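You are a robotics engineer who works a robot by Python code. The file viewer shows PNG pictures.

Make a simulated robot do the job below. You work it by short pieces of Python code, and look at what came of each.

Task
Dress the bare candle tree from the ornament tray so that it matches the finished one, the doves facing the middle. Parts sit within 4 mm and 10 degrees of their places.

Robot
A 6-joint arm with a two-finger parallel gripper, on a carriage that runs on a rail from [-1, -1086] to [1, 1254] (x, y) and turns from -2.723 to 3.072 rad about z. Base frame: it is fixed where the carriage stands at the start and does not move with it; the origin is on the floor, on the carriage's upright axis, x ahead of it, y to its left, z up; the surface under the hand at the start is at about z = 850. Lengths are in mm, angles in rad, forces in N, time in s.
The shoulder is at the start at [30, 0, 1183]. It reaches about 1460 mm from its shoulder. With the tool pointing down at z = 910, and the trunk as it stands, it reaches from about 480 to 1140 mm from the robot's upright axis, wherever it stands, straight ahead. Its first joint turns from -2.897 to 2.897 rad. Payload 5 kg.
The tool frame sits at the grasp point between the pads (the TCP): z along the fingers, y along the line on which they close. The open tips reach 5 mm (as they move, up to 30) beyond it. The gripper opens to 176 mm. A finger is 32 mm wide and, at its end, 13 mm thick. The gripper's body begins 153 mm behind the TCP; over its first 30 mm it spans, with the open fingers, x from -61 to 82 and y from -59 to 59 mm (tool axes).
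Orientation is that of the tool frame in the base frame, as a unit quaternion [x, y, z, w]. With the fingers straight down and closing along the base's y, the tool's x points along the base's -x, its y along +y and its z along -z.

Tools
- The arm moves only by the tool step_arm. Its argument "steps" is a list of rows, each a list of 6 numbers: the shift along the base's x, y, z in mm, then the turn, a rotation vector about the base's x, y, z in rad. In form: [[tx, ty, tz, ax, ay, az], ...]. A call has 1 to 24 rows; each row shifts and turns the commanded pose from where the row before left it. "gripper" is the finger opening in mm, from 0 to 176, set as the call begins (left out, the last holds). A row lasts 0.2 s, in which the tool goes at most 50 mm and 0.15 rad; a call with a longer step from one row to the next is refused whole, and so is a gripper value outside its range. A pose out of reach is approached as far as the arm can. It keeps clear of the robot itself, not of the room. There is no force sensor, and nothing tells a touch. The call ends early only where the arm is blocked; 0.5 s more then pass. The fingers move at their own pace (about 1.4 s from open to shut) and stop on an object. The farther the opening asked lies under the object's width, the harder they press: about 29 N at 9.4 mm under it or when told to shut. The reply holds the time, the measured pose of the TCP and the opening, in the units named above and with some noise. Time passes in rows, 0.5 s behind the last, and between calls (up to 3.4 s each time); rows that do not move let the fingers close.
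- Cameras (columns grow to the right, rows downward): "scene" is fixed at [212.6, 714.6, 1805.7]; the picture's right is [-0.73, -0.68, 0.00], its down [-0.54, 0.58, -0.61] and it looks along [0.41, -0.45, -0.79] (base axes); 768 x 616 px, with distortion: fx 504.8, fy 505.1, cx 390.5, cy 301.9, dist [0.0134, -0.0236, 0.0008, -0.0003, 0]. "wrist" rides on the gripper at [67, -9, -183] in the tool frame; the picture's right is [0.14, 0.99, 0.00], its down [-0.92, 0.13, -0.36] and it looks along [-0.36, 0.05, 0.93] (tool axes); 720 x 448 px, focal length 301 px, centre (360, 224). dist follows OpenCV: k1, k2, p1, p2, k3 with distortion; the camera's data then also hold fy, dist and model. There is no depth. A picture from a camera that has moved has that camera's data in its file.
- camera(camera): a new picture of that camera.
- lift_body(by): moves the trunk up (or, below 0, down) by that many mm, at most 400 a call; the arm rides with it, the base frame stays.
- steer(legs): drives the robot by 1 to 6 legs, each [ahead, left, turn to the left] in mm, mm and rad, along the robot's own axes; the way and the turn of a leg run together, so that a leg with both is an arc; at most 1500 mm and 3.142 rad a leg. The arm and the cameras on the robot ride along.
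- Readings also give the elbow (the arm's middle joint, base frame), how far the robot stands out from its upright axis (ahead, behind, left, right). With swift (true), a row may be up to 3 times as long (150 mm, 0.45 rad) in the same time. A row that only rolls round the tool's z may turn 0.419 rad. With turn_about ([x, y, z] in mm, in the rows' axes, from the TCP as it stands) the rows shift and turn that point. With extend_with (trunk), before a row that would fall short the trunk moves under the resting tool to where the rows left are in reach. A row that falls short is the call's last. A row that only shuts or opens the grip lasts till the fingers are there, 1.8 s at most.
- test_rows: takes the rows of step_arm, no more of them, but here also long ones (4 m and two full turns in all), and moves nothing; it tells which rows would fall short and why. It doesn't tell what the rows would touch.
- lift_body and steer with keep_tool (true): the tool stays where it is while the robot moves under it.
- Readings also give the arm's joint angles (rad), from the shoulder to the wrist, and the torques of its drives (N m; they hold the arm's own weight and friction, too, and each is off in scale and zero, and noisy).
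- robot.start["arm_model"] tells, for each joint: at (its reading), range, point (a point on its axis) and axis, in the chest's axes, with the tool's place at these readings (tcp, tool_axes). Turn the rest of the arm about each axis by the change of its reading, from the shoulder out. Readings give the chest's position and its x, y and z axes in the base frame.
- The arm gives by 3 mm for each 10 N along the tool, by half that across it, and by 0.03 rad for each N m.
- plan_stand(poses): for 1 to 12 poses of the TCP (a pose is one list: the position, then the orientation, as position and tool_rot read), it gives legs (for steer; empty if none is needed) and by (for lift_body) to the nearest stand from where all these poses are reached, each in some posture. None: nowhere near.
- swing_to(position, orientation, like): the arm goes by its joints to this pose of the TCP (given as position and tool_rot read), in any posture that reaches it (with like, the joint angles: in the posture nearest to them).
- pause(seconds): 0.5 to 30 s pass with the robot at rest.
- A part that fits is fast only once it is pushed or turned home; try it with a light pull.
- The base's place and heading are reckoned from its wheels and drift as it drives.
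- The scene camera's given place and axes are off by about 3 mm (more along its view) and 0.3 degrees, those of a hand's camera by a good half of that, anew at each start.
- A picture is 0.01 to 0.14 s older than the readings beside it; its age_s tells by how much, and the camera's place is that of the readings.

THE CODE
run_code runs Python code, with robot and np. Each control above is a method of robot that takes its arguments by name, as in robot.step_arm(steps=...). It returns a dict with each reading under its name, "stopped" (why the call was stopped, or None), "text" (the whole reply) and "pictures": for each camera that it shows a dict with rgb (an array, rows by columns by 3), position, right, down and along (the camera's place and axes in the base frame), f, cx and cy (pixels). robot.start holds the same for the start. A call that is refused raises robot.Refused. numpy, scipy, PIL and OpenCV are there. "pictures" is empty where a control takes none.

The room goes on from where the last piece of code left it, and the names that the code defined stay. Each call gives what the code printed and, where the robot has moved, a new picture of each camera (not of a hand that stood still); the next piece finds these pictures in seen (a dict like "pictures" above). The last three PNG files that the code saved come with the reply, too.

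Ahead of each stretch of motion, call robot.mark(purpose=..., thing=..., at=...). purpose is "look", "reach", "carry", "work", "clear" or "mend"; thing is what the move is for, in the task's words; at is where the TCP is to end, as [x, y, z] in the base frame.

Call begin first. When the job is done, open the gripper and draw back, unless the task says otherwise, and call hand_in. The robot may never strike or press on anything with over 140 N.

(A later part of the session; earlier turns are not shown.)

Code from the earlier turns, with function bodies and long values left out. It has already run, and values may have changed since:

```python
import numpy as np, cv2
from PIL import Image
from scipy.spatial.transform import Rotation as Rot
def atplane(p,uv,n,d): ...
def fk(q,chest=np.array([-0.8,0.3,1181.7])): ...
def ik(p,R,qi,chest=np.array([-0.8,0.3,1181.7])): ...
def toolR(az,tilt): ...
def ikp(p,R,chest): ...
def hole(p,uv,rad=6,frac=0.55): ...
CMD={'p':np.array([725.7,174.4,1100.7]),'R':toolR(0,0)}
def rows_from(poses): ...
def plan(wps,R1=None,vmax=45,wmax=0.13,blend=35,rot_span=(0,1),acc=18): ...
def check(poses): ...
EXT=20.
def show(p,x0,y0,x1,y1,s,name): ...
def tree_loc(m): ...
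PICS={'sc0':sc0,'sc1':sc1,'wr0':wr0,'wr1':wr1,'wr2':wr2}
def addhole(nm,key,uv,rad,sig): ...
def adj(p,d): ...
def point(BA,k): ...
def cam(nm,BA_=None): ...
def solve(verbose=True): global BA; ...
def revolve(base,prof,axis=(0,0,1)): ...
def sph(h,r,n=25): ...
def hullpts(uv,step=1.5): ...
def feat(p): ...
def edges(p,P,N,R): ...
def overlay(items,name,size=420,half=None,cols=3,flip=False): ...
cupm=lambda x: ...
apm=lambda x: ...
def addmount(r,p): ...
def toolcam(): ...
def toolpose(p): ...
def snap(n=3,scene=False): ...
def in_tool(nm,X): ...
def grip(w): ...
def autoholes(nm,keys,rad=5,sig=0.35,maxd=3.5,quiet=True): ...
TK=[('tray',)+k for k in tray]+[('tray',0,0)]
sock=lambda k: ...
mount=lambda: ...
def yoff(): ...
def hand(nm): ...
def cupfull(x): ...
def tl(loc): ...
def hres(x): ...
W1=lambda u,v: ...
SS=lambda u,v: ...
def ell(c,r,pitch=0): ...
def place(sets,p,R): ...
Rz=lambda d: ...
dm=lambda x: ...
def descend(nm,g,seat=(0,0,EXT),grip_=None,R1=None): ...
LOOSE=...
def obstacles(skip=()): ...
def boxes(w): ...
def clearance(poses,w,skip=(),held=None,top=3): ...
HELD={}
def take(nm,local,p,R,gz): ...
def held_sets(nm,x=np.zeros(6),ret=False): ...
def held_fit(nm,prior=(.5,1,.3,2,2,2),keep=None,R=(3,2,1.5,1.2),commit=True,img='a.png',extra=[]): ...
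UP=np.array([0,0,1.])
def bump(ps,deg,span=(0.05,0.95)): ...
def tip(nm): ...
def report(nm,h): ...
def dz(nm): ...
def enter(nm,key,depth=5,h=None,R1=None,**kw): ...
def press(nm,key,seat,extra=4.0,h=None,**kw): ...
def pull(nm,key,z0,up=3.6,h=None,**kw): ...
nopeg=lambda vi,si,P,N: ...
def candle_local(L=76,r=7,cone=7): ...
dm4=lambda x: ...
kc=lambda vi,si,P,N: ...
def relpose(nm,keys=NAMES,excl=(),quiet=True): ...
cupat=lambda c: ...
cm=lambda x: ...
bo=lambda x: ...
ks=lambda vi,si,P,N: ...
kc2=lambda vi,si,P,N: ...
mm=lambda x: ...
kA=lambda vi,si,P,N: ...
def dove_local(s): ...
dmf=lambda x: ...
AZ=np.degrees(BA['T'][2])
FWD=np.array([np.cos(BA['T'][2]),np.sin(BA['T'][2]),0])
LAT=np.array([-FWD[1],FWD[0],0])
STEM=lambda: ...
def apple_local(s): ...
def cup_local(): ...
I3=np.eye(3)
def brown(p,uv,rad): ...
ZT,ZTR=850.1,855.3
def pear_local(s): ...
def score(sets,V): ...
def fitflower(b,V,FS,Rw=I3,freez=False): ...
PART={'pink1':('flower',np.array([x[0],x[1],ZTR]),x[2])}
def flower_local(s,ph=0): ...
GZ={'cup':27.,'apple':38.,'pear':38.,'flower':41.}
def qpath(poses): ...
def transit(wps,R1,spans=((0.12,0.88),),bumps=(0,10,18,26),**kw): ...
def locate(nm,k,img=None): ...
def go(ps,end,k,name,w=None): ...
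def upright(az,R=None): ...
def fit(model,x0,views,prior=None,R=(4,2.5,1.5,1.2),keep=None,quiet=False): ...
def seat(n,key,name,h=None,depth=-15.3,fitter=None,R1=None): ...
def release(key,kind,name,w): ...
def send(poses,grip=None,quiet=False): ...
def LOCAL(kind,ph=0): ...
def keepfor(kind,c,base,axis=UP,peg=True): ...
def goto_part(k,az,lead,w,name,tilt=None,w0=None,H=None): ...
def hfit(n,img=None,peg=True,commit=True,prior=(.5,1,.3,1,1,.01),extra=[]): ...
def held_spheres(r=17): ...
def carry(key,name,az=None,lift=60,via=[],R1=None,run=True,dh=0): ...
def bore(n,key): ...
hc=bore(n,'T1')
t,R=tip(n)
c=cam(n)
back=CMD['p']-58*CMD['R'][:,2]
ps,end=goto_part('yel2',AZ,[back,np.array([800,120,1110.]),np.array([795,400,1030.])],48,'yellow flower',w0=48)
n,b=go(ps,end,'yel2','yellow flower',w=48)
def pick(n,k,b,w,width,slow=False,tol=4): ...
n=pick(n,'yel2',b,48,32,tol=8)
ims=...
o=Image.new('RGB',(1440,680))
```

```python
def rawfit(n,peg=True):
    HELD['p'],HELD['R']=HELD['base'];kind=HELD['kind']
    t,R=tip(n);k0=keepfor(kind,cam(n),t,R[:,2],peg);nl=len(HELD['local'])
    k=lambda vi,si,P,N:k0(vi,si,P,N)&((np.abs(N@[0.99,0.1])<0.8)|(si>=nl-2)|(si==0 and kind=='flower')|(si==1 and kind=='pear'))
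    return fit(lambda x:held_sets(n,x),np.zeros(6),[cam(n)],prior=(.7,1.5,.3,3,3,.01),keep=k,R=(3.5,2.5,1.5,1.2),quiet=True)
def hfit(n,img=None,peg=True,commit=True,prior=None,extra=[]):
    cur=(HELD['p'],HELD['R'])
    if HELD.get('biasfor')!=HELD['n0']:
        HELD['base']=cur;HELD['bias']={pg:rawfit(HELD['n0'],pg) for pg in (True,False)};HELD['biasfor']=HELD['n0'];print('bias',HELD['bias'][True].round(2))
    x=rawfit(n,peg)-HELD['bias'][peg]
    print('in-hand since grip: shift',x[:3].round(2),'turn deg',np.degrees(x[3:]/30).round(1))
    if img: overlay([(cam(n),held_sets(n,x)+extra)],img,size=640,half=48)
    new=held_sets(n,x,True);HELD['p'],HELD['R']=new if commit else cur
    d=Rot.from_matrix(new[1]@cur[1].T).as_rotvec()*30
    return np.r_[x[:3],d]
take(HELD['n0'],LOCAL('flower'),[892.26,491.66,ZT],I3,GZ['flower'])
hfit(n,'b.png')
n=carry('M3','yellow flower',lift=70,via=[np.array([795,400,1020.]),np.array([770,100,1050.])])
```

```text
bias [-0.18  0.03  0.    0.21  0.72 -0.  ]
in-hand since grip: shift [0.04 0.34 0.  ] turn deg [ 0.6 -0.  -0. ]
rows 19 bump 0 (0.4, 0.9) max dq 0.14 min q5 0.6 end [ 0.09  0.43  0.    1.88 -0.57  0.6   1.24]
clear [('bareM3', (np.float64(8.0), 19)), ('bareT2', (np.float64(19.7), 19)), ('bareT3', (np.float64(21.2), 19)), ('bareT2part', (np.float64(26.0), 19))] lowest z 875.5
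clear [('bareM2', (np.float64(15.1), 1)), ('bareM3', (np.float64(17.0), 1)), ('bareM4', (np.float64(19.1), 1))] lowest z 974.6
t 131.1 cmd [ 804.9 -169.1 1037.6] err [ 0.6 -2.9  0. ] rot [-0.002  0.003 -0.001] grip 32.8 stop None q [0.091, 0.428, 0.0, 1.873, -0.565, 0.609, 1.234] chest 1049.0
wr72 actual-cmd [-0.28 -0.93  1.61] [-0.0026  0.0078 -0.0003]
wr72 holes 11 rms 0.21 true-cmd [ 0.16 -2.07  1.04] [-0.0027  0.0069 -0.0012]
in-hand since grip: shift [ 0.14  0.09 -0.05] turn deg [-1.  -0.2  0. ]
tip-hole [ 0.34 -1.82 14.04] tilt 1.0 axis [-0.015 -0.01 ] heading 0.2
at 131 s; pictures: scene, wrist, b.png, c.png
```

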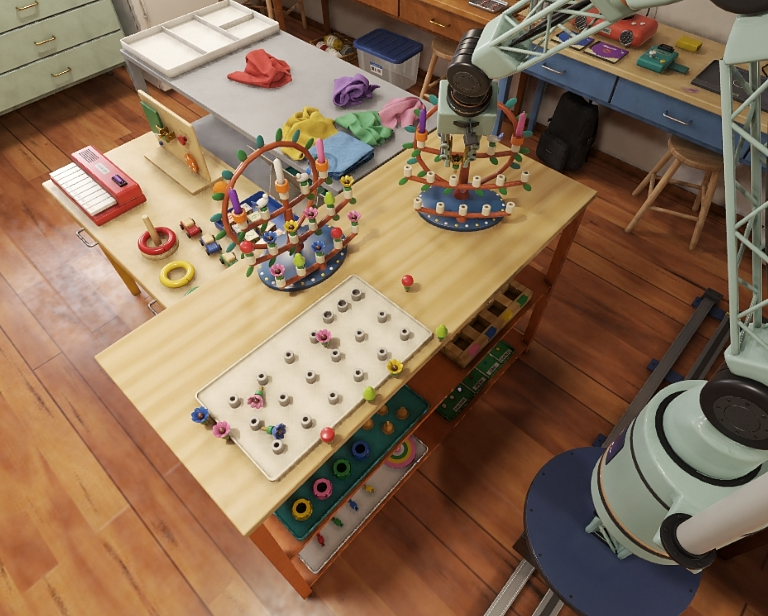

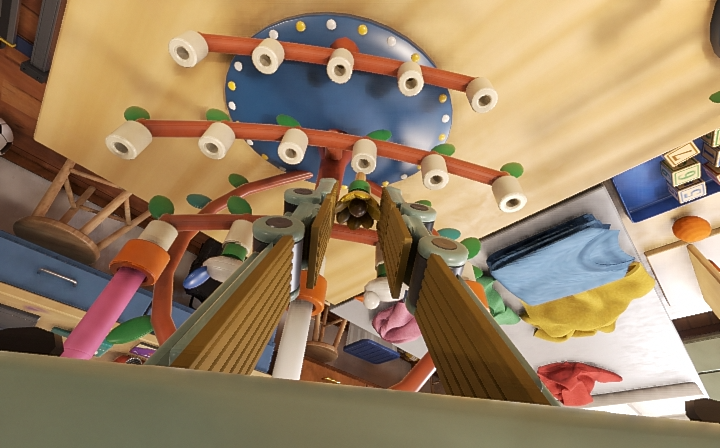

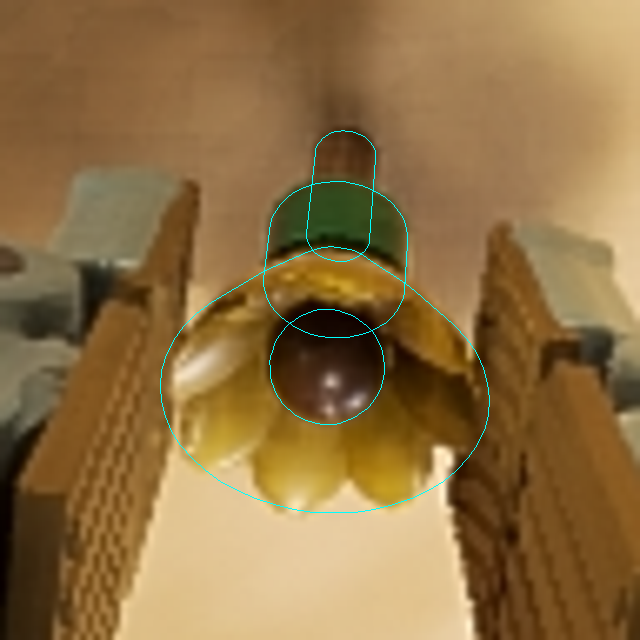

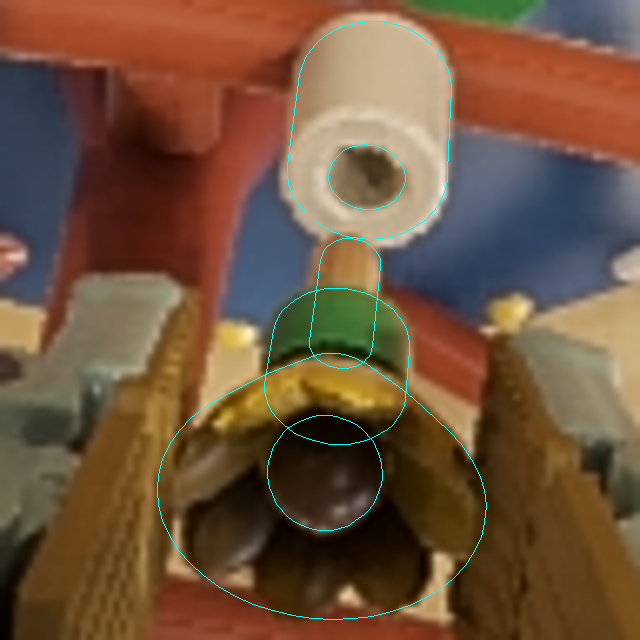

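```python
n=seat(n,'M3','yellow flower')
back=release('M3','flower','yellow flower',45)
ps,end=goto_part('pink2',-12,[back,back-70*FWD],48,'pink flower',w0=45)
n,b=go(ps,end,'pink2','pink flower')
```

```text
wr73 actual-cmd [ 0.57 -1.6   0.49] [-0.0038  0.0076 -0.0034]
wr73 holes 8 rms 0.24 true-cmd [ 1.03 -1.38  1.26] [-0.0046  0.0079 -0.0021]
in-hand since grip: shift [-0.21 -0.16 -0.03] turn deg [-1.5  1.2  0. ]
tip-hole [ 0.8   0.58 -5.27] tilt 0.9 axis [-0.014 -0.008] heading 0.2
wr74 actual-cmd [ 1.22 -0.53  4.23] [-0.0041  0.0004 -0.001 ]
wr74 holes 7 rms 0.23 true-cmd [ 0.71 -0.92  4.22] [-0.0044  0.0005 -0.0009]
in-hand since grip: shift [-0.16 -0.06 -0.02] turn deg [-1.2  2.3  0. ]
tip-hole [  0.51   0.76 -15.11] tilt 1.3 axis [-0.021 -0.008] heading 0.2
give 2.95
grip 45.3 t 133.9 None
rows 21 bump 0 (0.15, 0.6) max dq 0.09 min q5 0.51 end [-0.89  0.72  0.    1.51 -0.56  0.78  1.48]
clear [('bareM3part', (np.float64(5.0), 1)), ('bareM2', (np.float64(15.1), 1)), ('bareM3', (np.float64(17.5), 1)), ('pink2', (np.float64(19.4), 21))] lowest z 918.3
clear [('traypeg', (np.float64(10.4), 1)), ('blue1', (np.float64(15.6), 1)), ('blueL', (np.float64(33.2), 1))] lowest z 873.3
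t 138.6 cmd [711.  637.9 952.2] err [ 1.7 -2.6  3.2] rot [-0.008  0.005  0.   ] grip 45.3 stop None q [-0.885, 0.721, 0.0, 1.503, -0.557, 0.798, 1.463] chest 1049.0
wr75 actual-cmd [ 2.81 -0.59  2.18] [-0.0113  0.0056 -0.0004]
wr75 holes 10 rms 0.17 true-cmd [ 2.13 -1.49  2.37] [-0.0121  0.0059 -0.0002]
pink2 seen at [719.35 635.88] moved [ 0.13 -0.03]
at 139 s; pictures: scene, wrist, b.png, a.png
```

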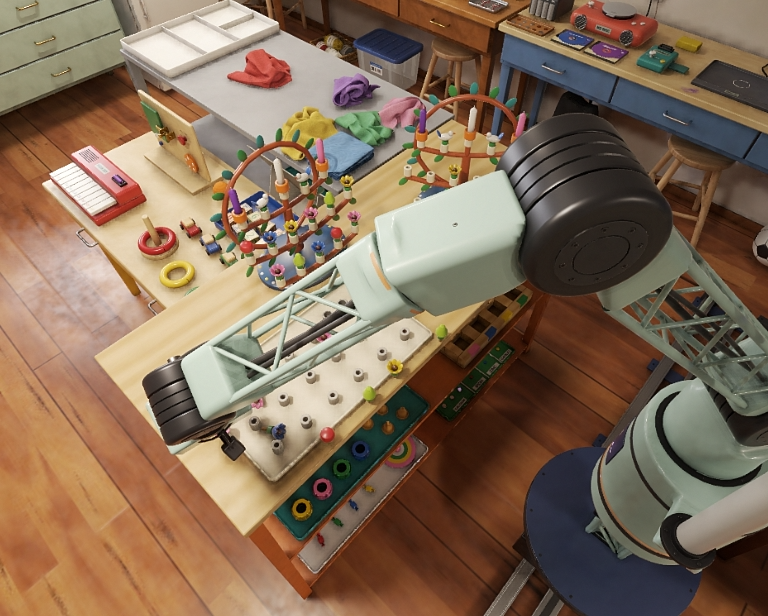

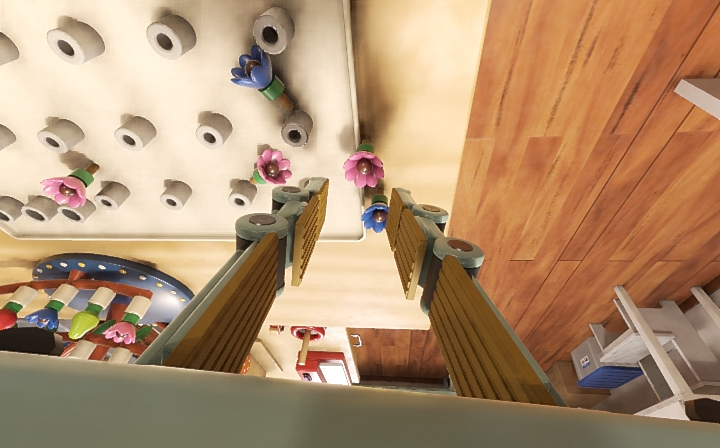

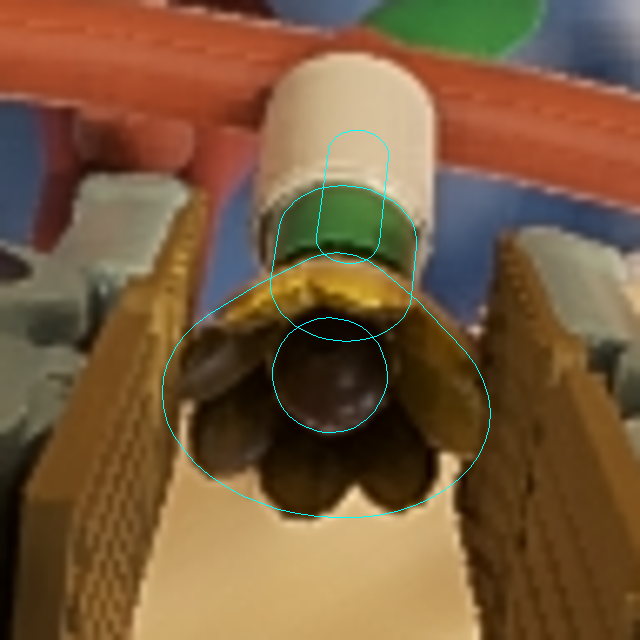

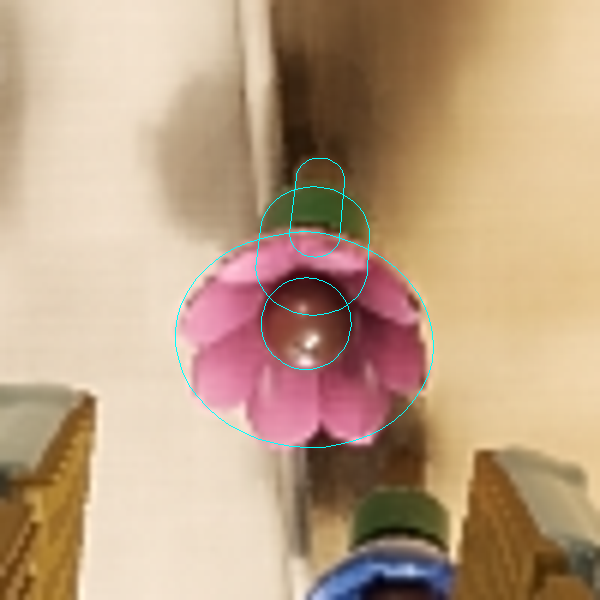

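```python
n=pick(n,'pink2',b,46,33)
n=carry('M4','pink flower',lift=80)
```

```text
wr76 actual-cmd [1.59 0.69 1.96] [-0.0035  0.0042 -0.0006]
wr76 holes 8 rms 0.19 true-cmd [ 2.23 -0.84  1.59] [-0.0035  0.0046 -0.0018]
pink2 seen at [719.38 635.99] moved [0.17 0.09]
off [-0.38 -0.68 -0.69]
grip 33.3 t 140.6 None
wr77 actual-cmd [1.5  0.73 1.95] [-0.0033  0.0042 -0.0005]
wr77 holes 8 rms 0.16 true-cmd [ 2.01 -0.88  1.47] [-0.0031  0.0046 -0.0016]
bias [ 0.05 -0.01 -0.    0.15  0.74 -0.  ]
in-hand since grip: shift [-0.27  0.51 -0.  ] turn deg [ 0.8 -0.3  0. ]
rows 23 bump 0 (0.12, 0.88) max dq 0.08 min q5 0.53 end [ 0.16  0.38  0.    1.97 -0.57  0.53  1.19]
clear [('bareM4', (np.float64(8.0), 23)), ('bareM3part', (np.float64(15.7), 23)), ('blue1', (np.float64(17.5), 1)), ('traypeg', (np.float64(19.0), 1))] lowest z 874.3
clear [('bareM3part', (np.float64(3.9), 1)), ('bareM5', (np.float64(14.9), 1)), ('bareM4', (np.float64(16.1), 1))] lowest z 973.0
t 145.8 cmd [ 758.2 -206.8 1036.3] err [-0.5 -0.5  2.4] rot [-0.002  0.002  0.001] grip 33.3 stop None q [0.155, 0.375, 0.0, 1.967, -0.564, 0.541, 1.187] chest 1049.0
wr78 actual-cmd [2.02 0.47 1.78] [-0.0026  0.0055  0.0031]
wr78 holes 10 rms 0.17 true-cmd [0.8  0.37 1.5 ] [-0.0024  0.0054  0.0026]
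in-hand since grip: shift [-0.65  0.32 -0.06] turn deg [-0.1 -0.3  0. ]
tip-hole [ 1.05  0.22 14.7 ] tilt 0.6 axis [-0.007 -0.007] heading -38.8
at 146 s; pictures: scene, wrist, b.png, c.png
```

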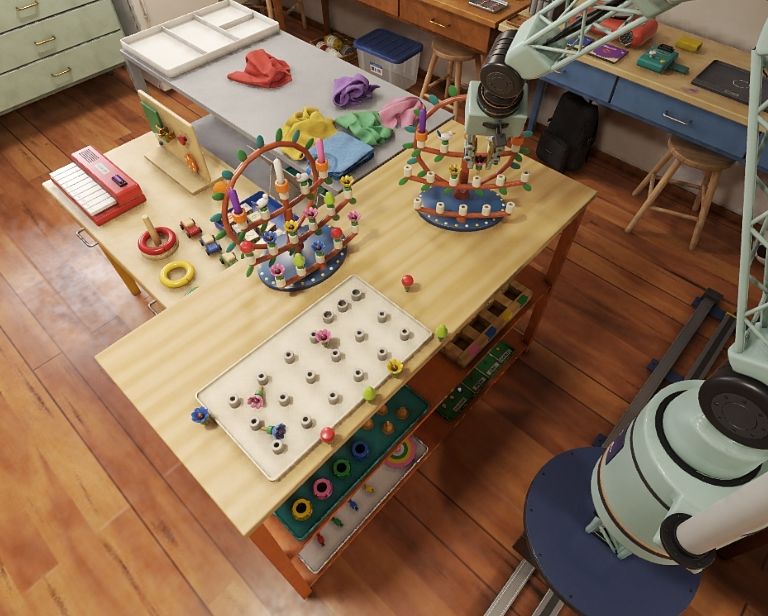

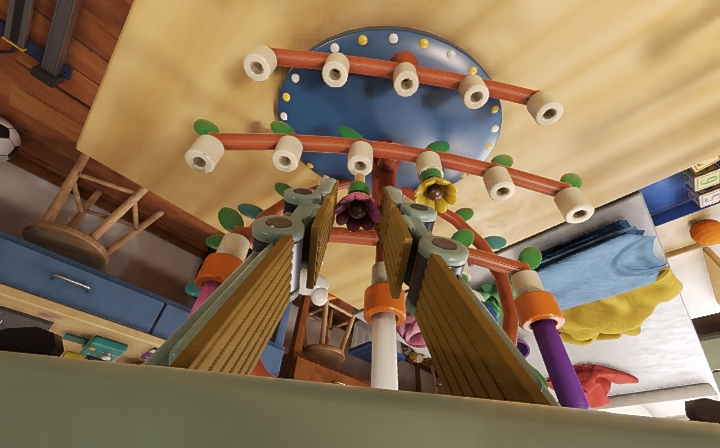

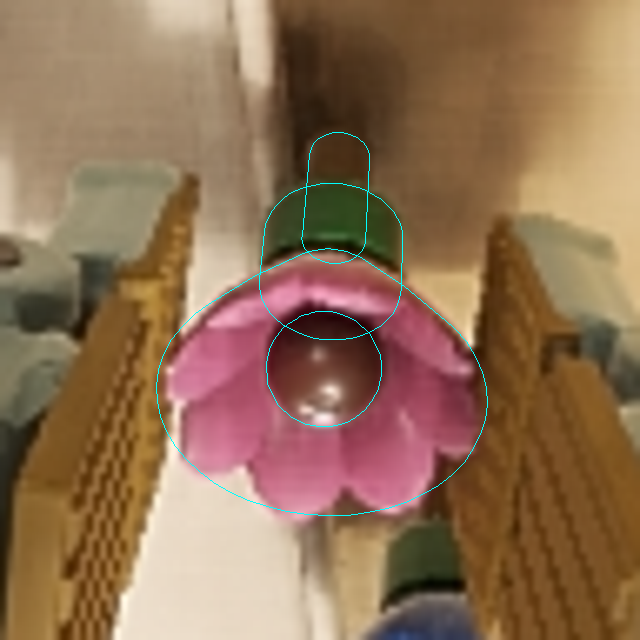

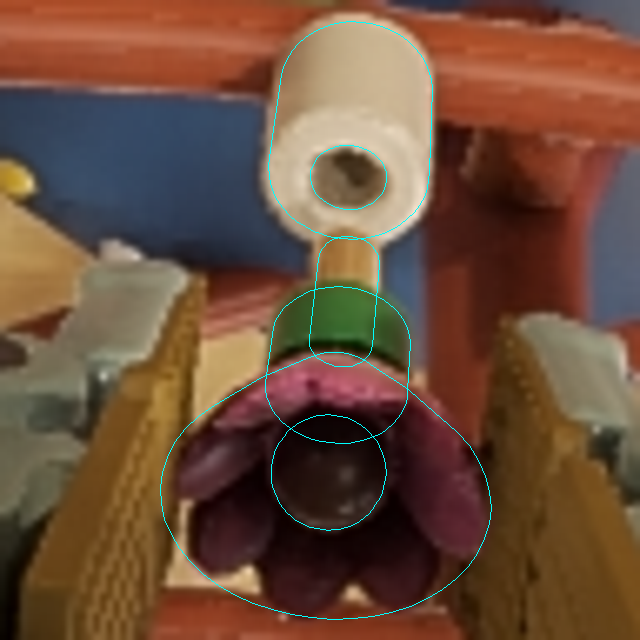

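```python
n=seat(n,'M4','pink flower')
back=release('M4','flower','pink flower',42)
ps,end=goto_part('blue1',-40,[back,back-70*FWD],47,'blue flower',w0=42)
n,b=go(ps,end,'blue1','blue flower')
```

```text
wr79 actual-cmd [ 0.39 -0.92  0.9 ] [-0.0018  0.0044  0.0028]
wr79 holes 7 rms 0.17 true-cmd [ 1.14 -1.14  2.12] [-0.0019  0.0039  0.0028]
in-hand since grip: shift [-0.6   0.23 -0.05] turn deg [0.2 0.2 0. ]
tip-hole [ 0.43 -1.48 -4.88] tilt 0.6 axis [-0.009 -0.007] heading -38.8
wr80 actual-cmd [ 0.16 -0.8   4.75] [-0.0073  0.0005  0.0009]
wr80 holes 9 rms 0.3 true-cmd [ 0.87 -0.94  4.65] [-0.0073 -0.0002  0.0011]
in-hand since grip: shift [-0.67  0.27 -0.05] turn deg [-0.6  3.1  0. ]
tip-hole [  0.16  -0.85 -15.51] tilt 0.7 axis [-0.013 -0.002] heading -38.9
give 2.53
grip 42.5 t 148.7 None
rows 22 bump 0 (0.15, 0.88) max dq 0.11 min q5 0.49 end [-0.87  0.89  0.    1.14 -0.48  1.15  1.77]
clear [('bareM4part', (np.float64(3.7), 1)), ('bareM3part', (np.float64(5.8), 1)), ('bareM4', (np.float64(15.3), 1)), ('bareM5', (np.float64(15.8), 1))] lowest z 918.3
clear [('traypeg', (np.float64(19.6), 1))] lowest z 873.3
t 153.6 cmd [768.4 652.3 952.2] err [ 0.9 -2.8  0.4] rot [-0.005 -0.002 -0.001] grip 42.5 stop None q [-0.866, 0.888, 0.0, 1.141, -0.482, 1.159, 1.772] chest 1049.0
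wr81 actual-cmd [ 1.02 -0.76  0.49] [-0.0021  0.0027  0.0002]
wr81 holes 12 rms 0.09 true-cmd [ 0.97 -2.4   1.44] [-0.0038  0.003  -0.0024]
blue1 seen at [774.55 646.09] moved [-0.16 -0.57]
at 154 s; pictures: scene, wrist, b.png, a.png
```

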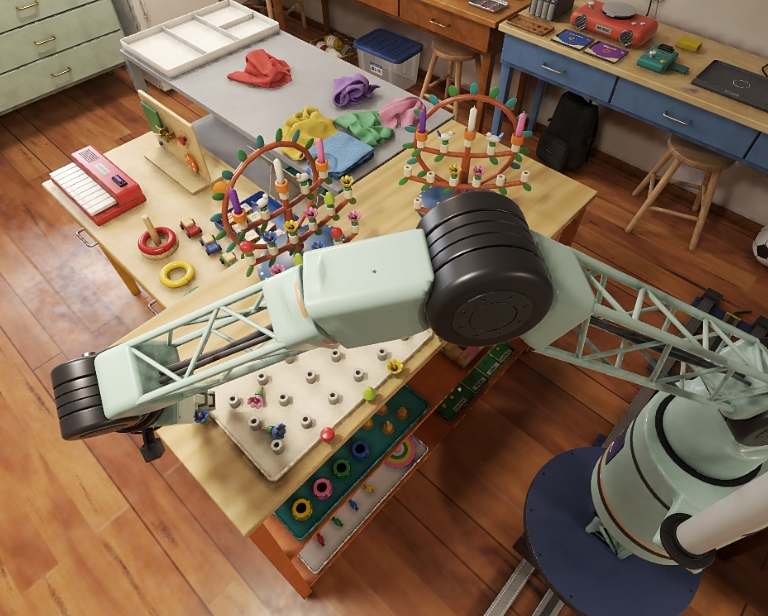

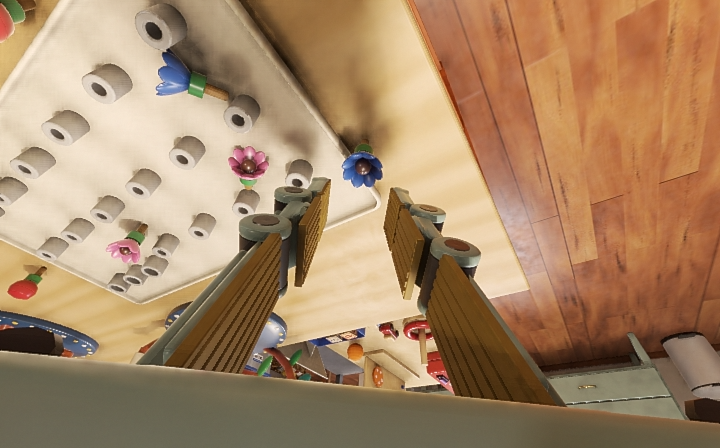

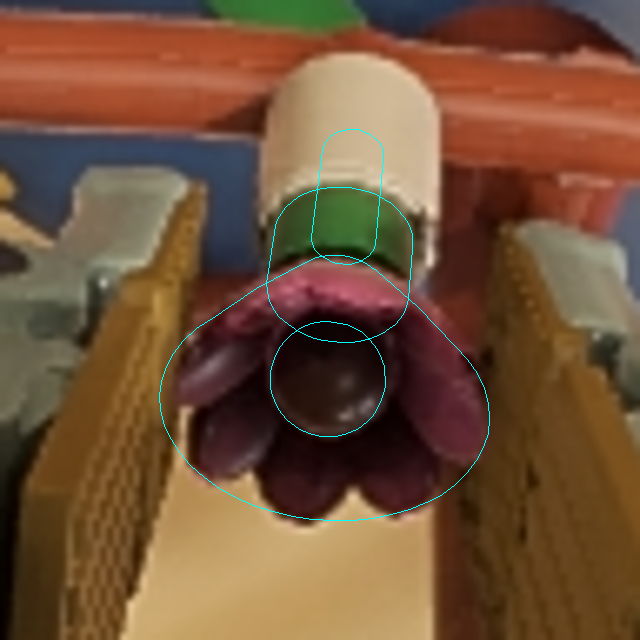

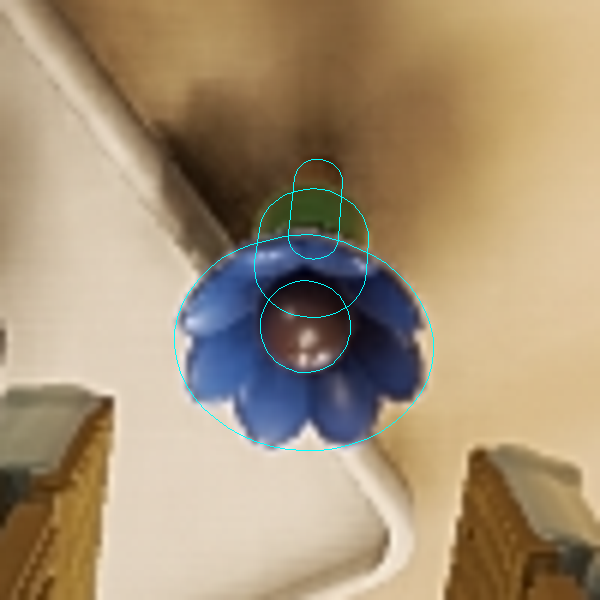

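```python
n=pick(n,'blue1',b,47,33,slow=True)
n=carry('M2','blue flower',lift=80)
```

```text
wr82 actual-cmd [ 2.77 -0.48  1.57] [-0.0046 -0.0002 -0.0012]
wr82 holes 3 rms 0.07 true-cmd [ 1.48 -1.78  2.39] [-0.0054  0.     -0.002 ]
blue1 seen at [774.71 645.76] moved [-0.   -0.89]
off [ 0.16 -0.97  1.01]
grip 33.3 t 155.6 None
wr83 actual-cmd [ 1.85 -0.47  3.12] [ 0.0012  0.0058 -0.0011]
wr83 holes 11 rms 0.12 true-cmd [ 1.09 -1.29  2.88] [ 0.0017  0.0065 -0.0023]
bias [-0.09 -0.19  0.01  0.06  1.01  0.  ]
in-hand since grip: shift [-0.37  1.16 -0.01] turn deg [ 2.  -0.9 -0. ]
rows 21 bump 0 (0.12, 0.6) max dq 0.11 min q5 0.65 end [ 0.04  0.47  0.    1.78 -0.51  0.65  1.23]
clear [('bareM2', (np.float64(8.0), 21)), ('bareT2', (np.float64(20.0), 21)), ('bareT1', (np.float64(20.1), 21)), ('bareM3part', (np.float64(20.5), 21))] lowest z 875.4
clear [('bareM3part', (np.float64(7.6), 1)), ('bareM1', (np.float64(12.8), 1)), ('bareM2', (np.float64(17.0), 1))] lowest z 982.1
t 160.4 cmd [ 851.1 -131.7 1046. ] err [ 2.4 -0.8  3.7] rot [-0.001  0.001 -0.003] grip 33.3 stop None q [0.042, 0.469, 0.0, 1.766, -0.503, 0.661, 1.222] chest 1049.0
wr84 actual-cmd [3.14 0.02 1.93] [-0.0012  0.003  -0.0031]
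wr84 holes 9 rms 0.18 true-cmd [ 2.85 -0.1   2.52] [-0.0017  0.0032 -0.0031]
in-hand since grip: shift [-0.44  0.84 -0.05] turn deg [ 1.8 -0.7 -0. ]
tip-hole [ 2.43 -0.28 15.57] tilt 0.2 axis [ 0.003 -0.003] heading -12.0
at 160 s; pictures: scene, wrist, b.png, c.png
```

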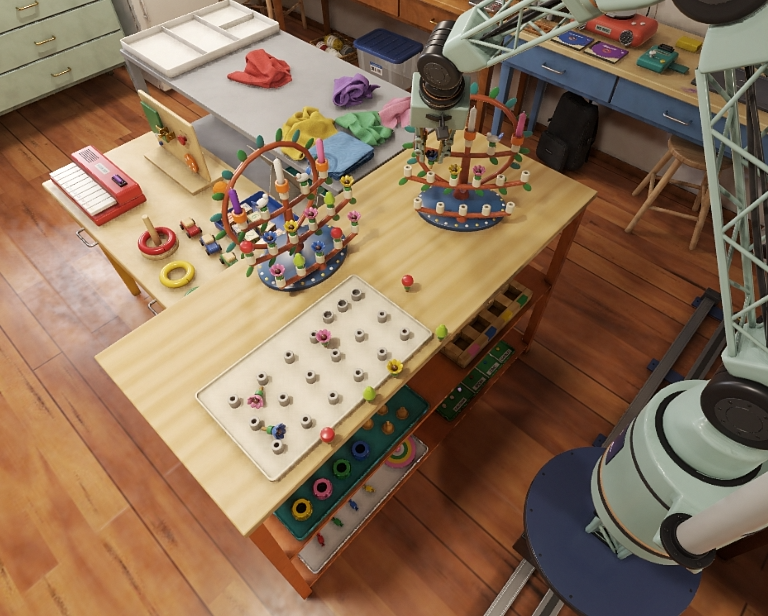

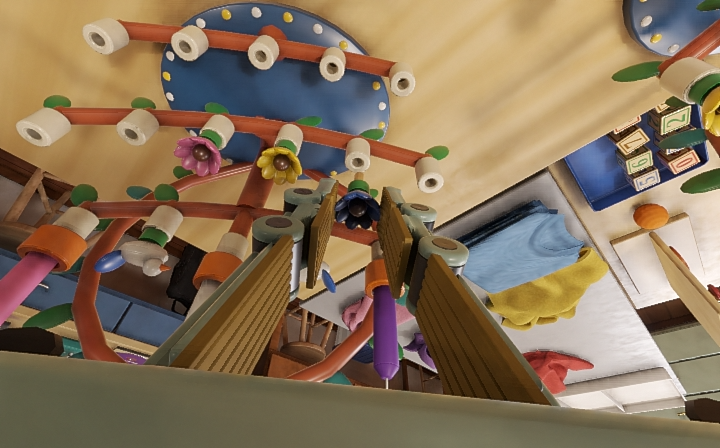

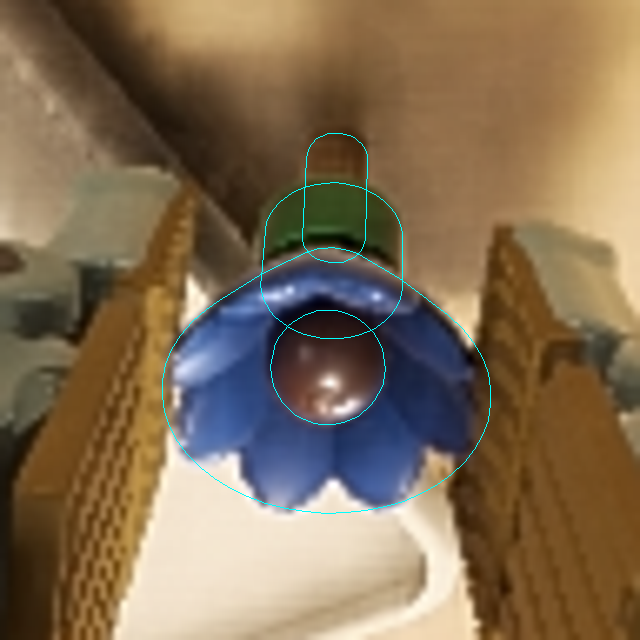

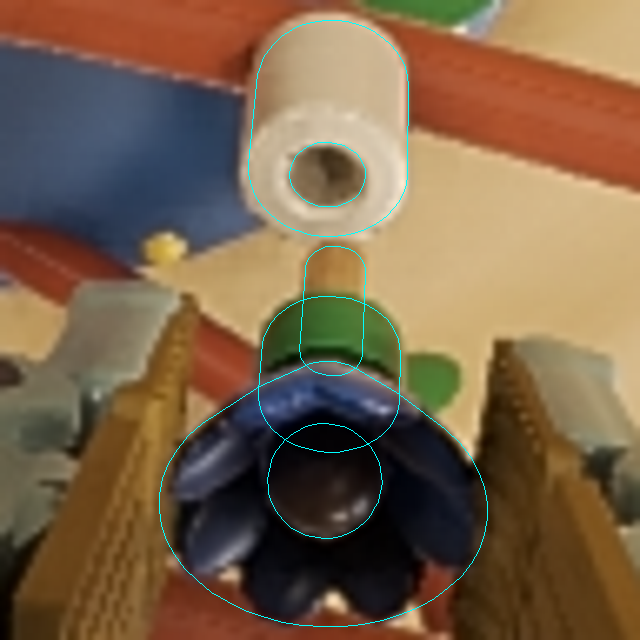

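```python
n=seat(n,'M2','blue flower')
back=release('M2','flower','blue flower',42)
ps,end=goto_part('pear1',AZ,[back,back-70*FWD],42,'pear',H=50)
n,b=go(ps,end,'pear1','pear')
```

```text
wr85 actual-cmd [ 1.43 -0.16  1.41] [-0.0023  0.0029 -0.0036]
wr85 holes 8 rms 0.13 true-cmd [2.49 0.11 1.92] [-0.0024  0.0026 -0.0034]
in-hand since grip: shift [-0.54  0.97 -0.06] turn deg [ 2.1  0.1 -0. ]
tip-hole [-0.33  0.17 -6.08] tilt 0.2 axis [ 0.002 -0.002] heading -12.0
wr86 actual-cmd [2.63 1.45 3.85] [ 0.0004 -0.0021 -0.0009]
wr86 holes 5 rms 0.19 true-cmd [ 1.77 -0.06  4.89] [-0.0003 -0.0019 -0.0014]
in-hand since grip: shift [-0.51  0.93 -0.07] turn deg [ 2.5  0.2 -0. ]
tip-hole [ -0.62   0.04 -15.13] tilt 0.3 axis [-0.002 -0.004] heading -11.9
give 2.96
grip 41.7 t 163.1 None
rows 13 bump 0 (0.15, 0.88) max dq 0.11 min q5 0.6 end [-0.59  0.33  0.    2.3  -0.8   0.62  2.17]
clear [('bareM2part', (np.float64(2.2), 1)), ('bareM3part', (np.float64(7.5), 1)), ('bareM1', (np.float64(16.1), 1)), ('bareM2', (np.float64(16.1), 1))] lowest z 922.3
clear [('traypeg', (np.float64(35.8), 1))] lowest z 872.3
t 166.2 cmd [552.  180.2 956.2] err [ 3.4 -3.8  0.6] rot [-0.002 -0.001 -0.002] grip 41.7 stop None q [-0.583, 0.332, 0.0, 2.3, -0.801, 0.628, 2.168] chest 1049.0
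wr87 actual-cmd [ 1.95 -2.54 -0.03] [-0.0022  0.0019 -0.0022]
wr87 holes 6 rms 0.11 true-cmd [ 3.07 -2.33  1.24] [-0.0018  0.0012 -0.0027]
pear1 seen at [557.12 173.41] moved [-0.05 -0.1 ]
at 166 s; pictures: scene, wrist, b.png, a.png
```

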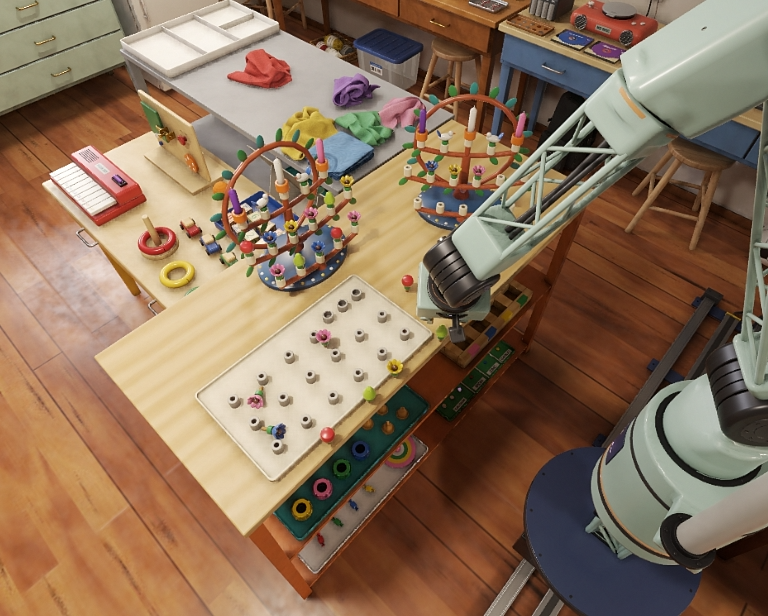

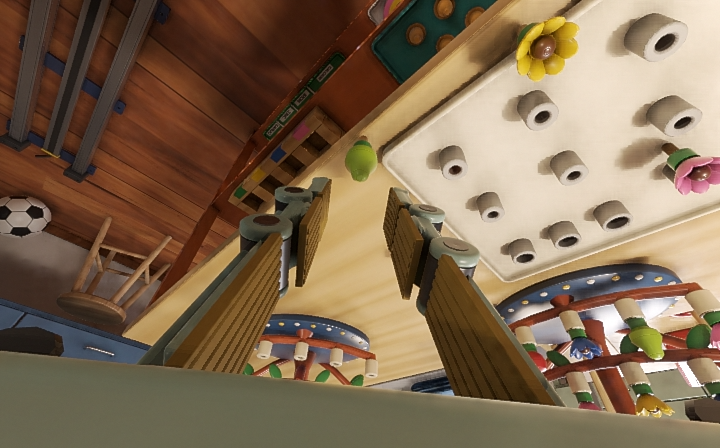

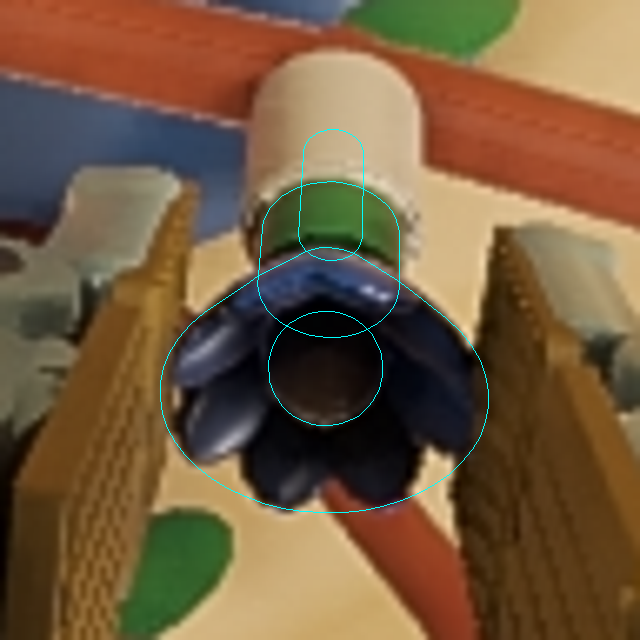

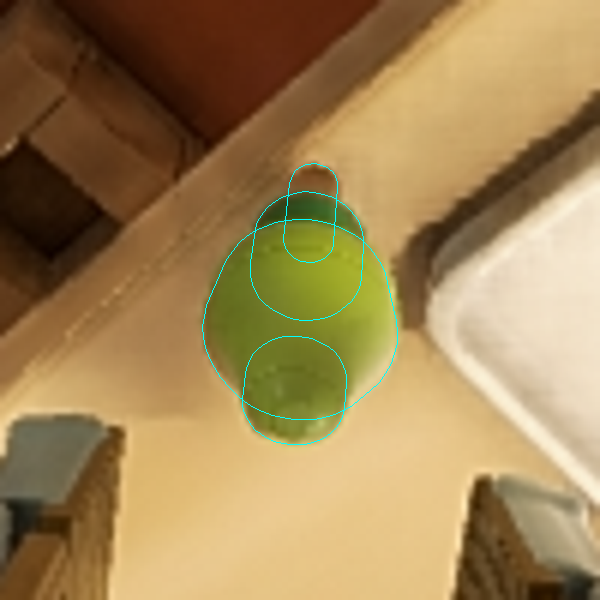

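```python
n=pick(n,'pear1',b,42,26)
n=carry('M5','pear',lift=60)
```

```text
wr88 actual-cmd [ 2.79 -2.06  1.61] [-0.0008  0.0047 -0.0036]
wr88 holes 4 rms 0.09 true-cmd [ 1.83 -2.53  0.94] [-0.0008  0.0053 -0.004 ]
pear1 seen at [557.36 173.31] moved [ 0.19 -0.21]
off [-0.96  1.27  0.09]
grip 26.8 t 168.4 None
wr89 actual-cmd [ 2.6  -2.2   1.77] [-0.0005  0.0048 -0.0035]
wr89 holes 4 rms 0.09 true-cmd [ 1.62 -2.63  1.13] [-0.0005  0.0054 -0.0038]
bias [-0.    0.09  0.04  0.19 -0.56  0.  ]
in-hand since grip: shift [ 0.21 -1.39  0.  ] turn deg [-2.7 -0.2  0. ]
rows 14 bump 0 (0.12, 0.6) max dq 0.12 min q5 0.55 end [ 0.21  0.33  0.    2.02 -0.6   0.55  1.16]
clear [('bareM5', (np.float64(8.0), 14)), ('bareT4', (np.float64(20.4), 14)), ('bareT5', (np.float64(20.5), 14)), ('bareM4part', (np.float64(22.0), 14))] lowest z 874.4
clear [('bareM4part', (np.float64(9.1), 1)), ('bareM5', (np.float64(13.2), 1)), ('bareM6', (np.float64(15.8), 1))] lowest z 979.4
t 171.7 cmd [ 711.9 -243.5 1043.9] err [ 0.1 -1.4  2.7] rot [-0.     0.003  0.   ] grip 26.1 stop None q [0.206, 0.333, 0.0, 2.018, -0.595, 0.562, 1.148] chest 1049.0
wr90 actual-cmd [1.98 0.57 3.37] [-0.0002  0.0041 -0.0014]
wr90 holes 8 rms 0.26 true-cmd [ 0.65 -0.18  2.2 ] [-0.0007  0.0051 -0.001 ]
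in-hand since grip: shift [ 0.34 -1.55  0.01] turn deg [-2.7 -0.5  0. ]
tip-hole [ 0.28 -0.39 15.13] tilt 0.3 axis [0.002 0.005] heading 1.3
at 172 s; pictures: scene, wrist, b.png, c.png
```

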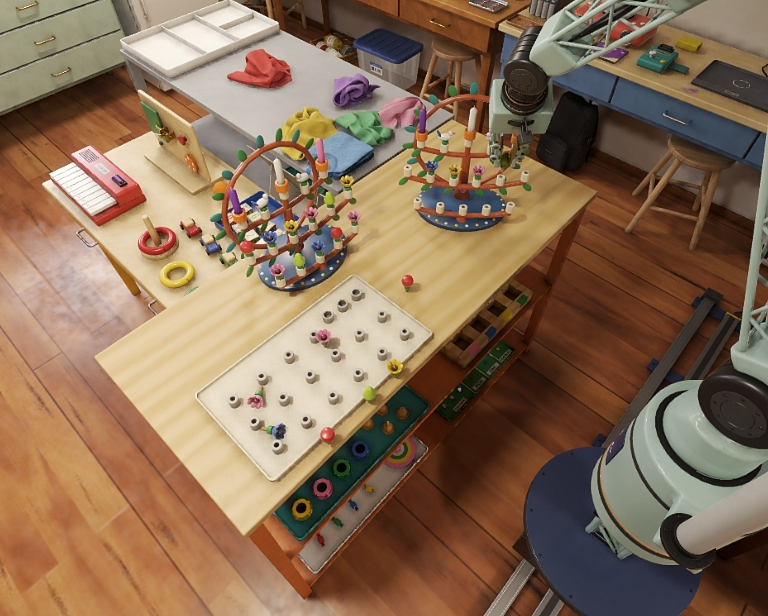

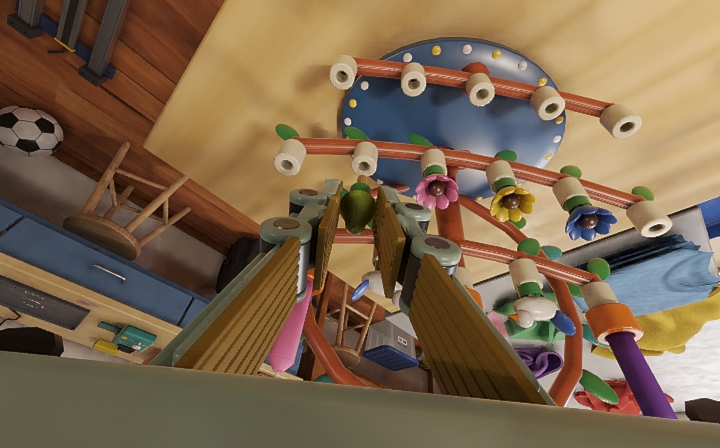

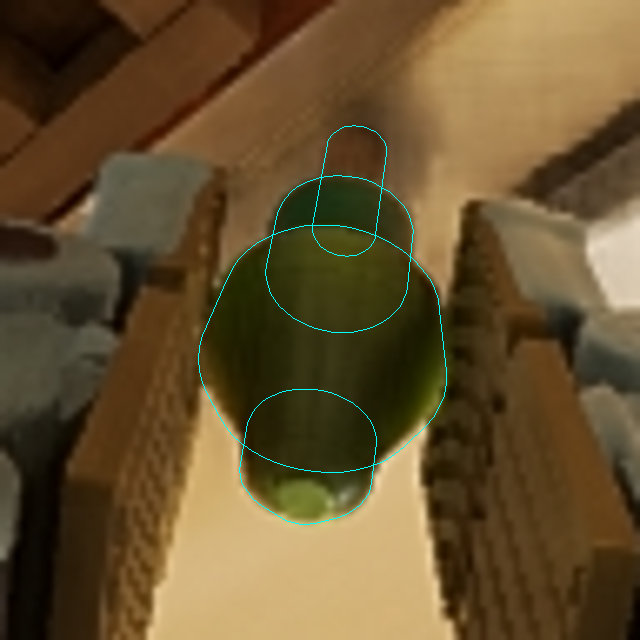

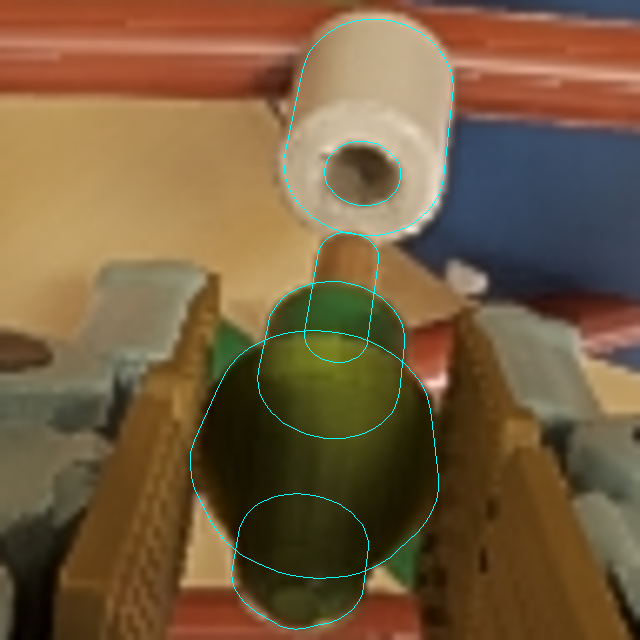

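```python
n=seat(n,'M5','pear')
back=release('M5','pear','pear',40);back=CMD['p']-55*CMD['R'][:,2]
ps,end=goto_part('apple1',AZ,[back,back-35*FWD+np.array([20,20,0])],42,'apple',H=48,w0=40)
n,b=go(ps,end,'apple1','apple')
```

```text
wr91 actual-cmd [ 1.19 -0.2   3.31] [ 0.0033  0.0147 -0.0021]
wr91 holes 6 rms 0.22 true-cmd [ 1.25 -0.66  2.3 ] [ 0.0028  0.0154 -0.002 ]
in-hand since grip: shift [ 0.24 -1.24 -0.02] turn deg [-2.6  0.5 -0. ]
tip-hole [ 0.01 -0.29 -5.47] tilt 0.7 axis [0.012 0.001] heading 1.3
wr92 actual-cmd [ 1.42 -0.51  5.39] [-0.0014  0.0083 -0.001 ]
wr92 holes 6 rms 0.19 true-cmd [ 1.36 -0.44  4.56] [-0.001   0.0081 -0.0015]
in-hand since grip: shift [ 0.28 -1.45  0.  ] turn deg [-2.7 -0.   0. ]
tip-hole [  0.53  -0.13 -15.79] tilt 0.4 axis [0.005 0.005] heading 1.3
give 2.26
grip 39.8 t 174.7 None
rows 12 bump 0 (0.15, 0.88) max dq 0.1 min q5 0.51 end [-0.38  0.45  0.    2.08 -0.77  0.62  1.91]
clear [('bareM5part', (np.float64(1.9), 2)), ('bareM4part', (np.float64(8.1), 1)), ('bareM5', (np.float64(13.7), 1)), ('bareM6', (np.float64(15.5), 1))] lowest z 920.3
clear [] lowest z 872.3
t 177.6 cmd [702.1 124.2 954.2] err [ 0.7 -1.1  2. ] rot [-0.004  0.002 -0.004] grip 39.8 stop None q [-0.379, 0.445, 0.0, 2.077, -0.757, 0.63, 1.897] chest 1049.0
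wr93 actual-cmd [ 0.71 -0.61  0.25] [-0.0019  0.005  -0.0015]
wr93 holes 1 rms 0.09 true-cmd [ 1.64 -0.28  0.58] [-0.0018  0.0046 -0.0015]
apple1 seen at [707.51 117.77] moved [0.26 0.29]
at 178 s; pictures: scene, wrist, b.png, a.png
```

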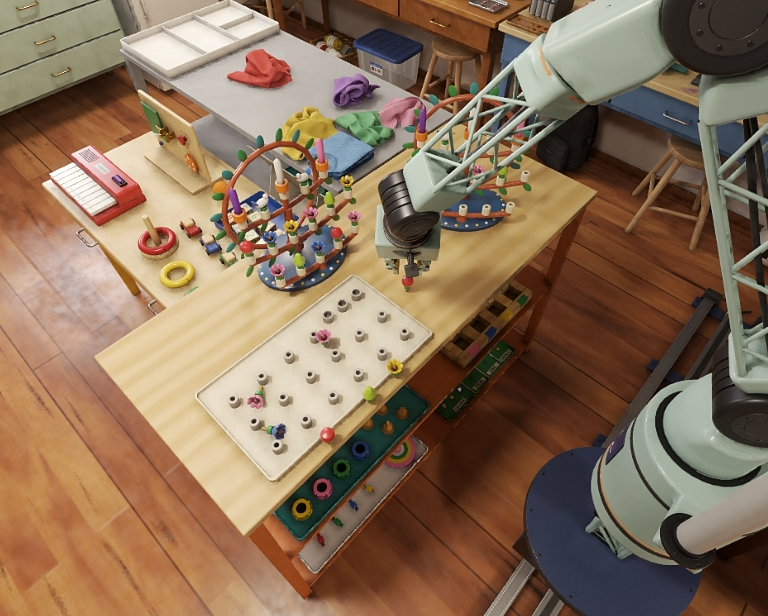

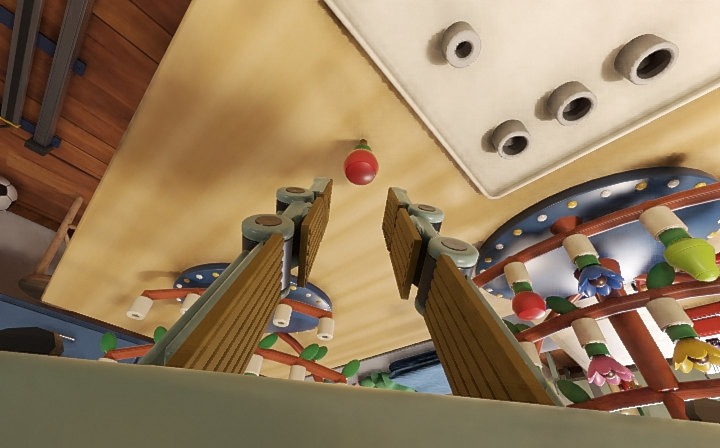

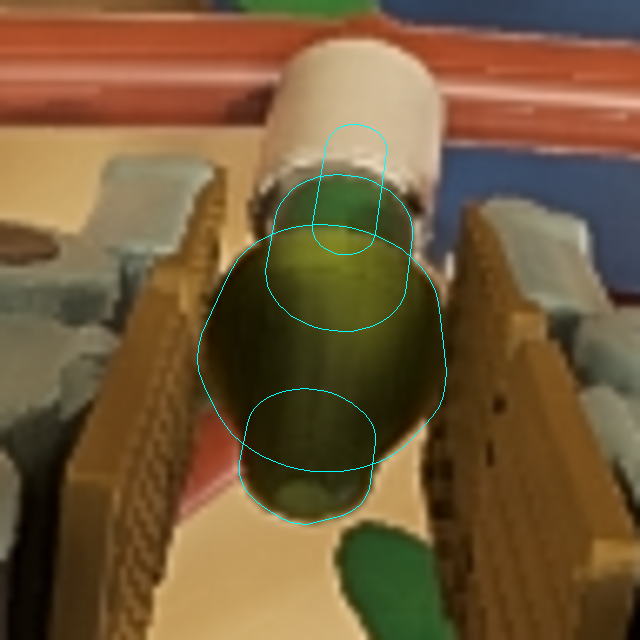

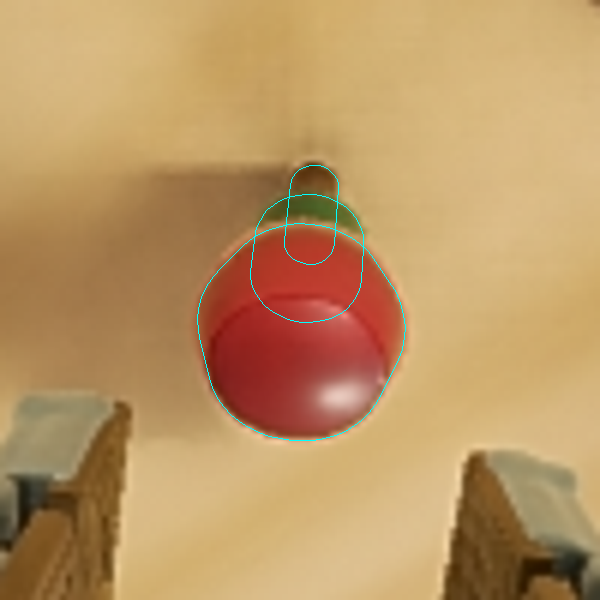

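```python
n=pick(n,'apple1',b,44,28,slow=True)
n=carry('M1','apple',lift=70)
```

```text
wr94 actual-cmd [ 2.39 -0.61  0.66] [-0.0006  0.0052 -0.0012]
wr94 holes 1 rms 0.08 true-cmd [ 3.31 -0.82  1.2 ] [-0.0006  0.0049 -0.0012]
apple1 seen at [707.43 117.06] moved [ 0.17 -0.41]
off [ 1.12 -1.49  0.16]
grip 28.8 t 179.8 None
wr95 actual-cmd [ 2.31 -0.56  0.74] [-0.0002  0.0051 -0.0012]
wr95 holes 1 rms 0.07 true-cmd [ 3.16 -0.81  1.23] [-0.0003  0.0047 -0.0012]
bias [-0.13  0.21 -0.03  0.35  0.52 -0.  ]
in-hand since grip: shift [ 0.06  1.29 -0.03] turn deg [ 1.5 -0.9 -0. ]
rows 11 bump 0 (0.4, 0.9) max dq 0.12 min q5 0.56 end [-0.01  0.52  0.    1.64 -0.47  0.75  1.21]
clear [('bareM1', (np.float64(8.0), 11)), ('bareT1part', (np.float64(17.8), 11)), ('bareT1', (np.float64(18.7), 11)), ('bareM2part', (np.float64(26.1), 11))] lowest z 875.1
clear [('bareM2part', (np.float64(10.4), 1)), ('bareM1', (np.float64(14.1), 1)), ('bareT1', (np.float64(18.4), 1))] lowest z 997.3
t 182.5 cmd [ 899.4  -95.  1060.9] err [ 1.5 -1.8  3.4] rot [ 0.001  0.005 -0.003] grip 28.8 stop None q [-0.005, 0.525, 0.0, 1.623, -0.456, 0.768, 1.199] chest 1049.0
wr96 actual-cmd [ 1.91 -1.03  3.36] [ 0.0003  0.0068 -0.0022]
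wr96 holes 6 rms 0.07 true-cmd [ 1.84 -0.39  2.75] [ 0.0007  0.0068 -0.002 ]
in-hand since grip: shift [ 0.04  1.28 -0.05] turn deg [ 1.4 -1.   0. ]
tip-hole [ 1.52 -0.4  15.74] tilt 0.3 axis [0.005 0.   ] heading -0.6
at 182 s; pictures: scene, wrist, b.png, c.png
```

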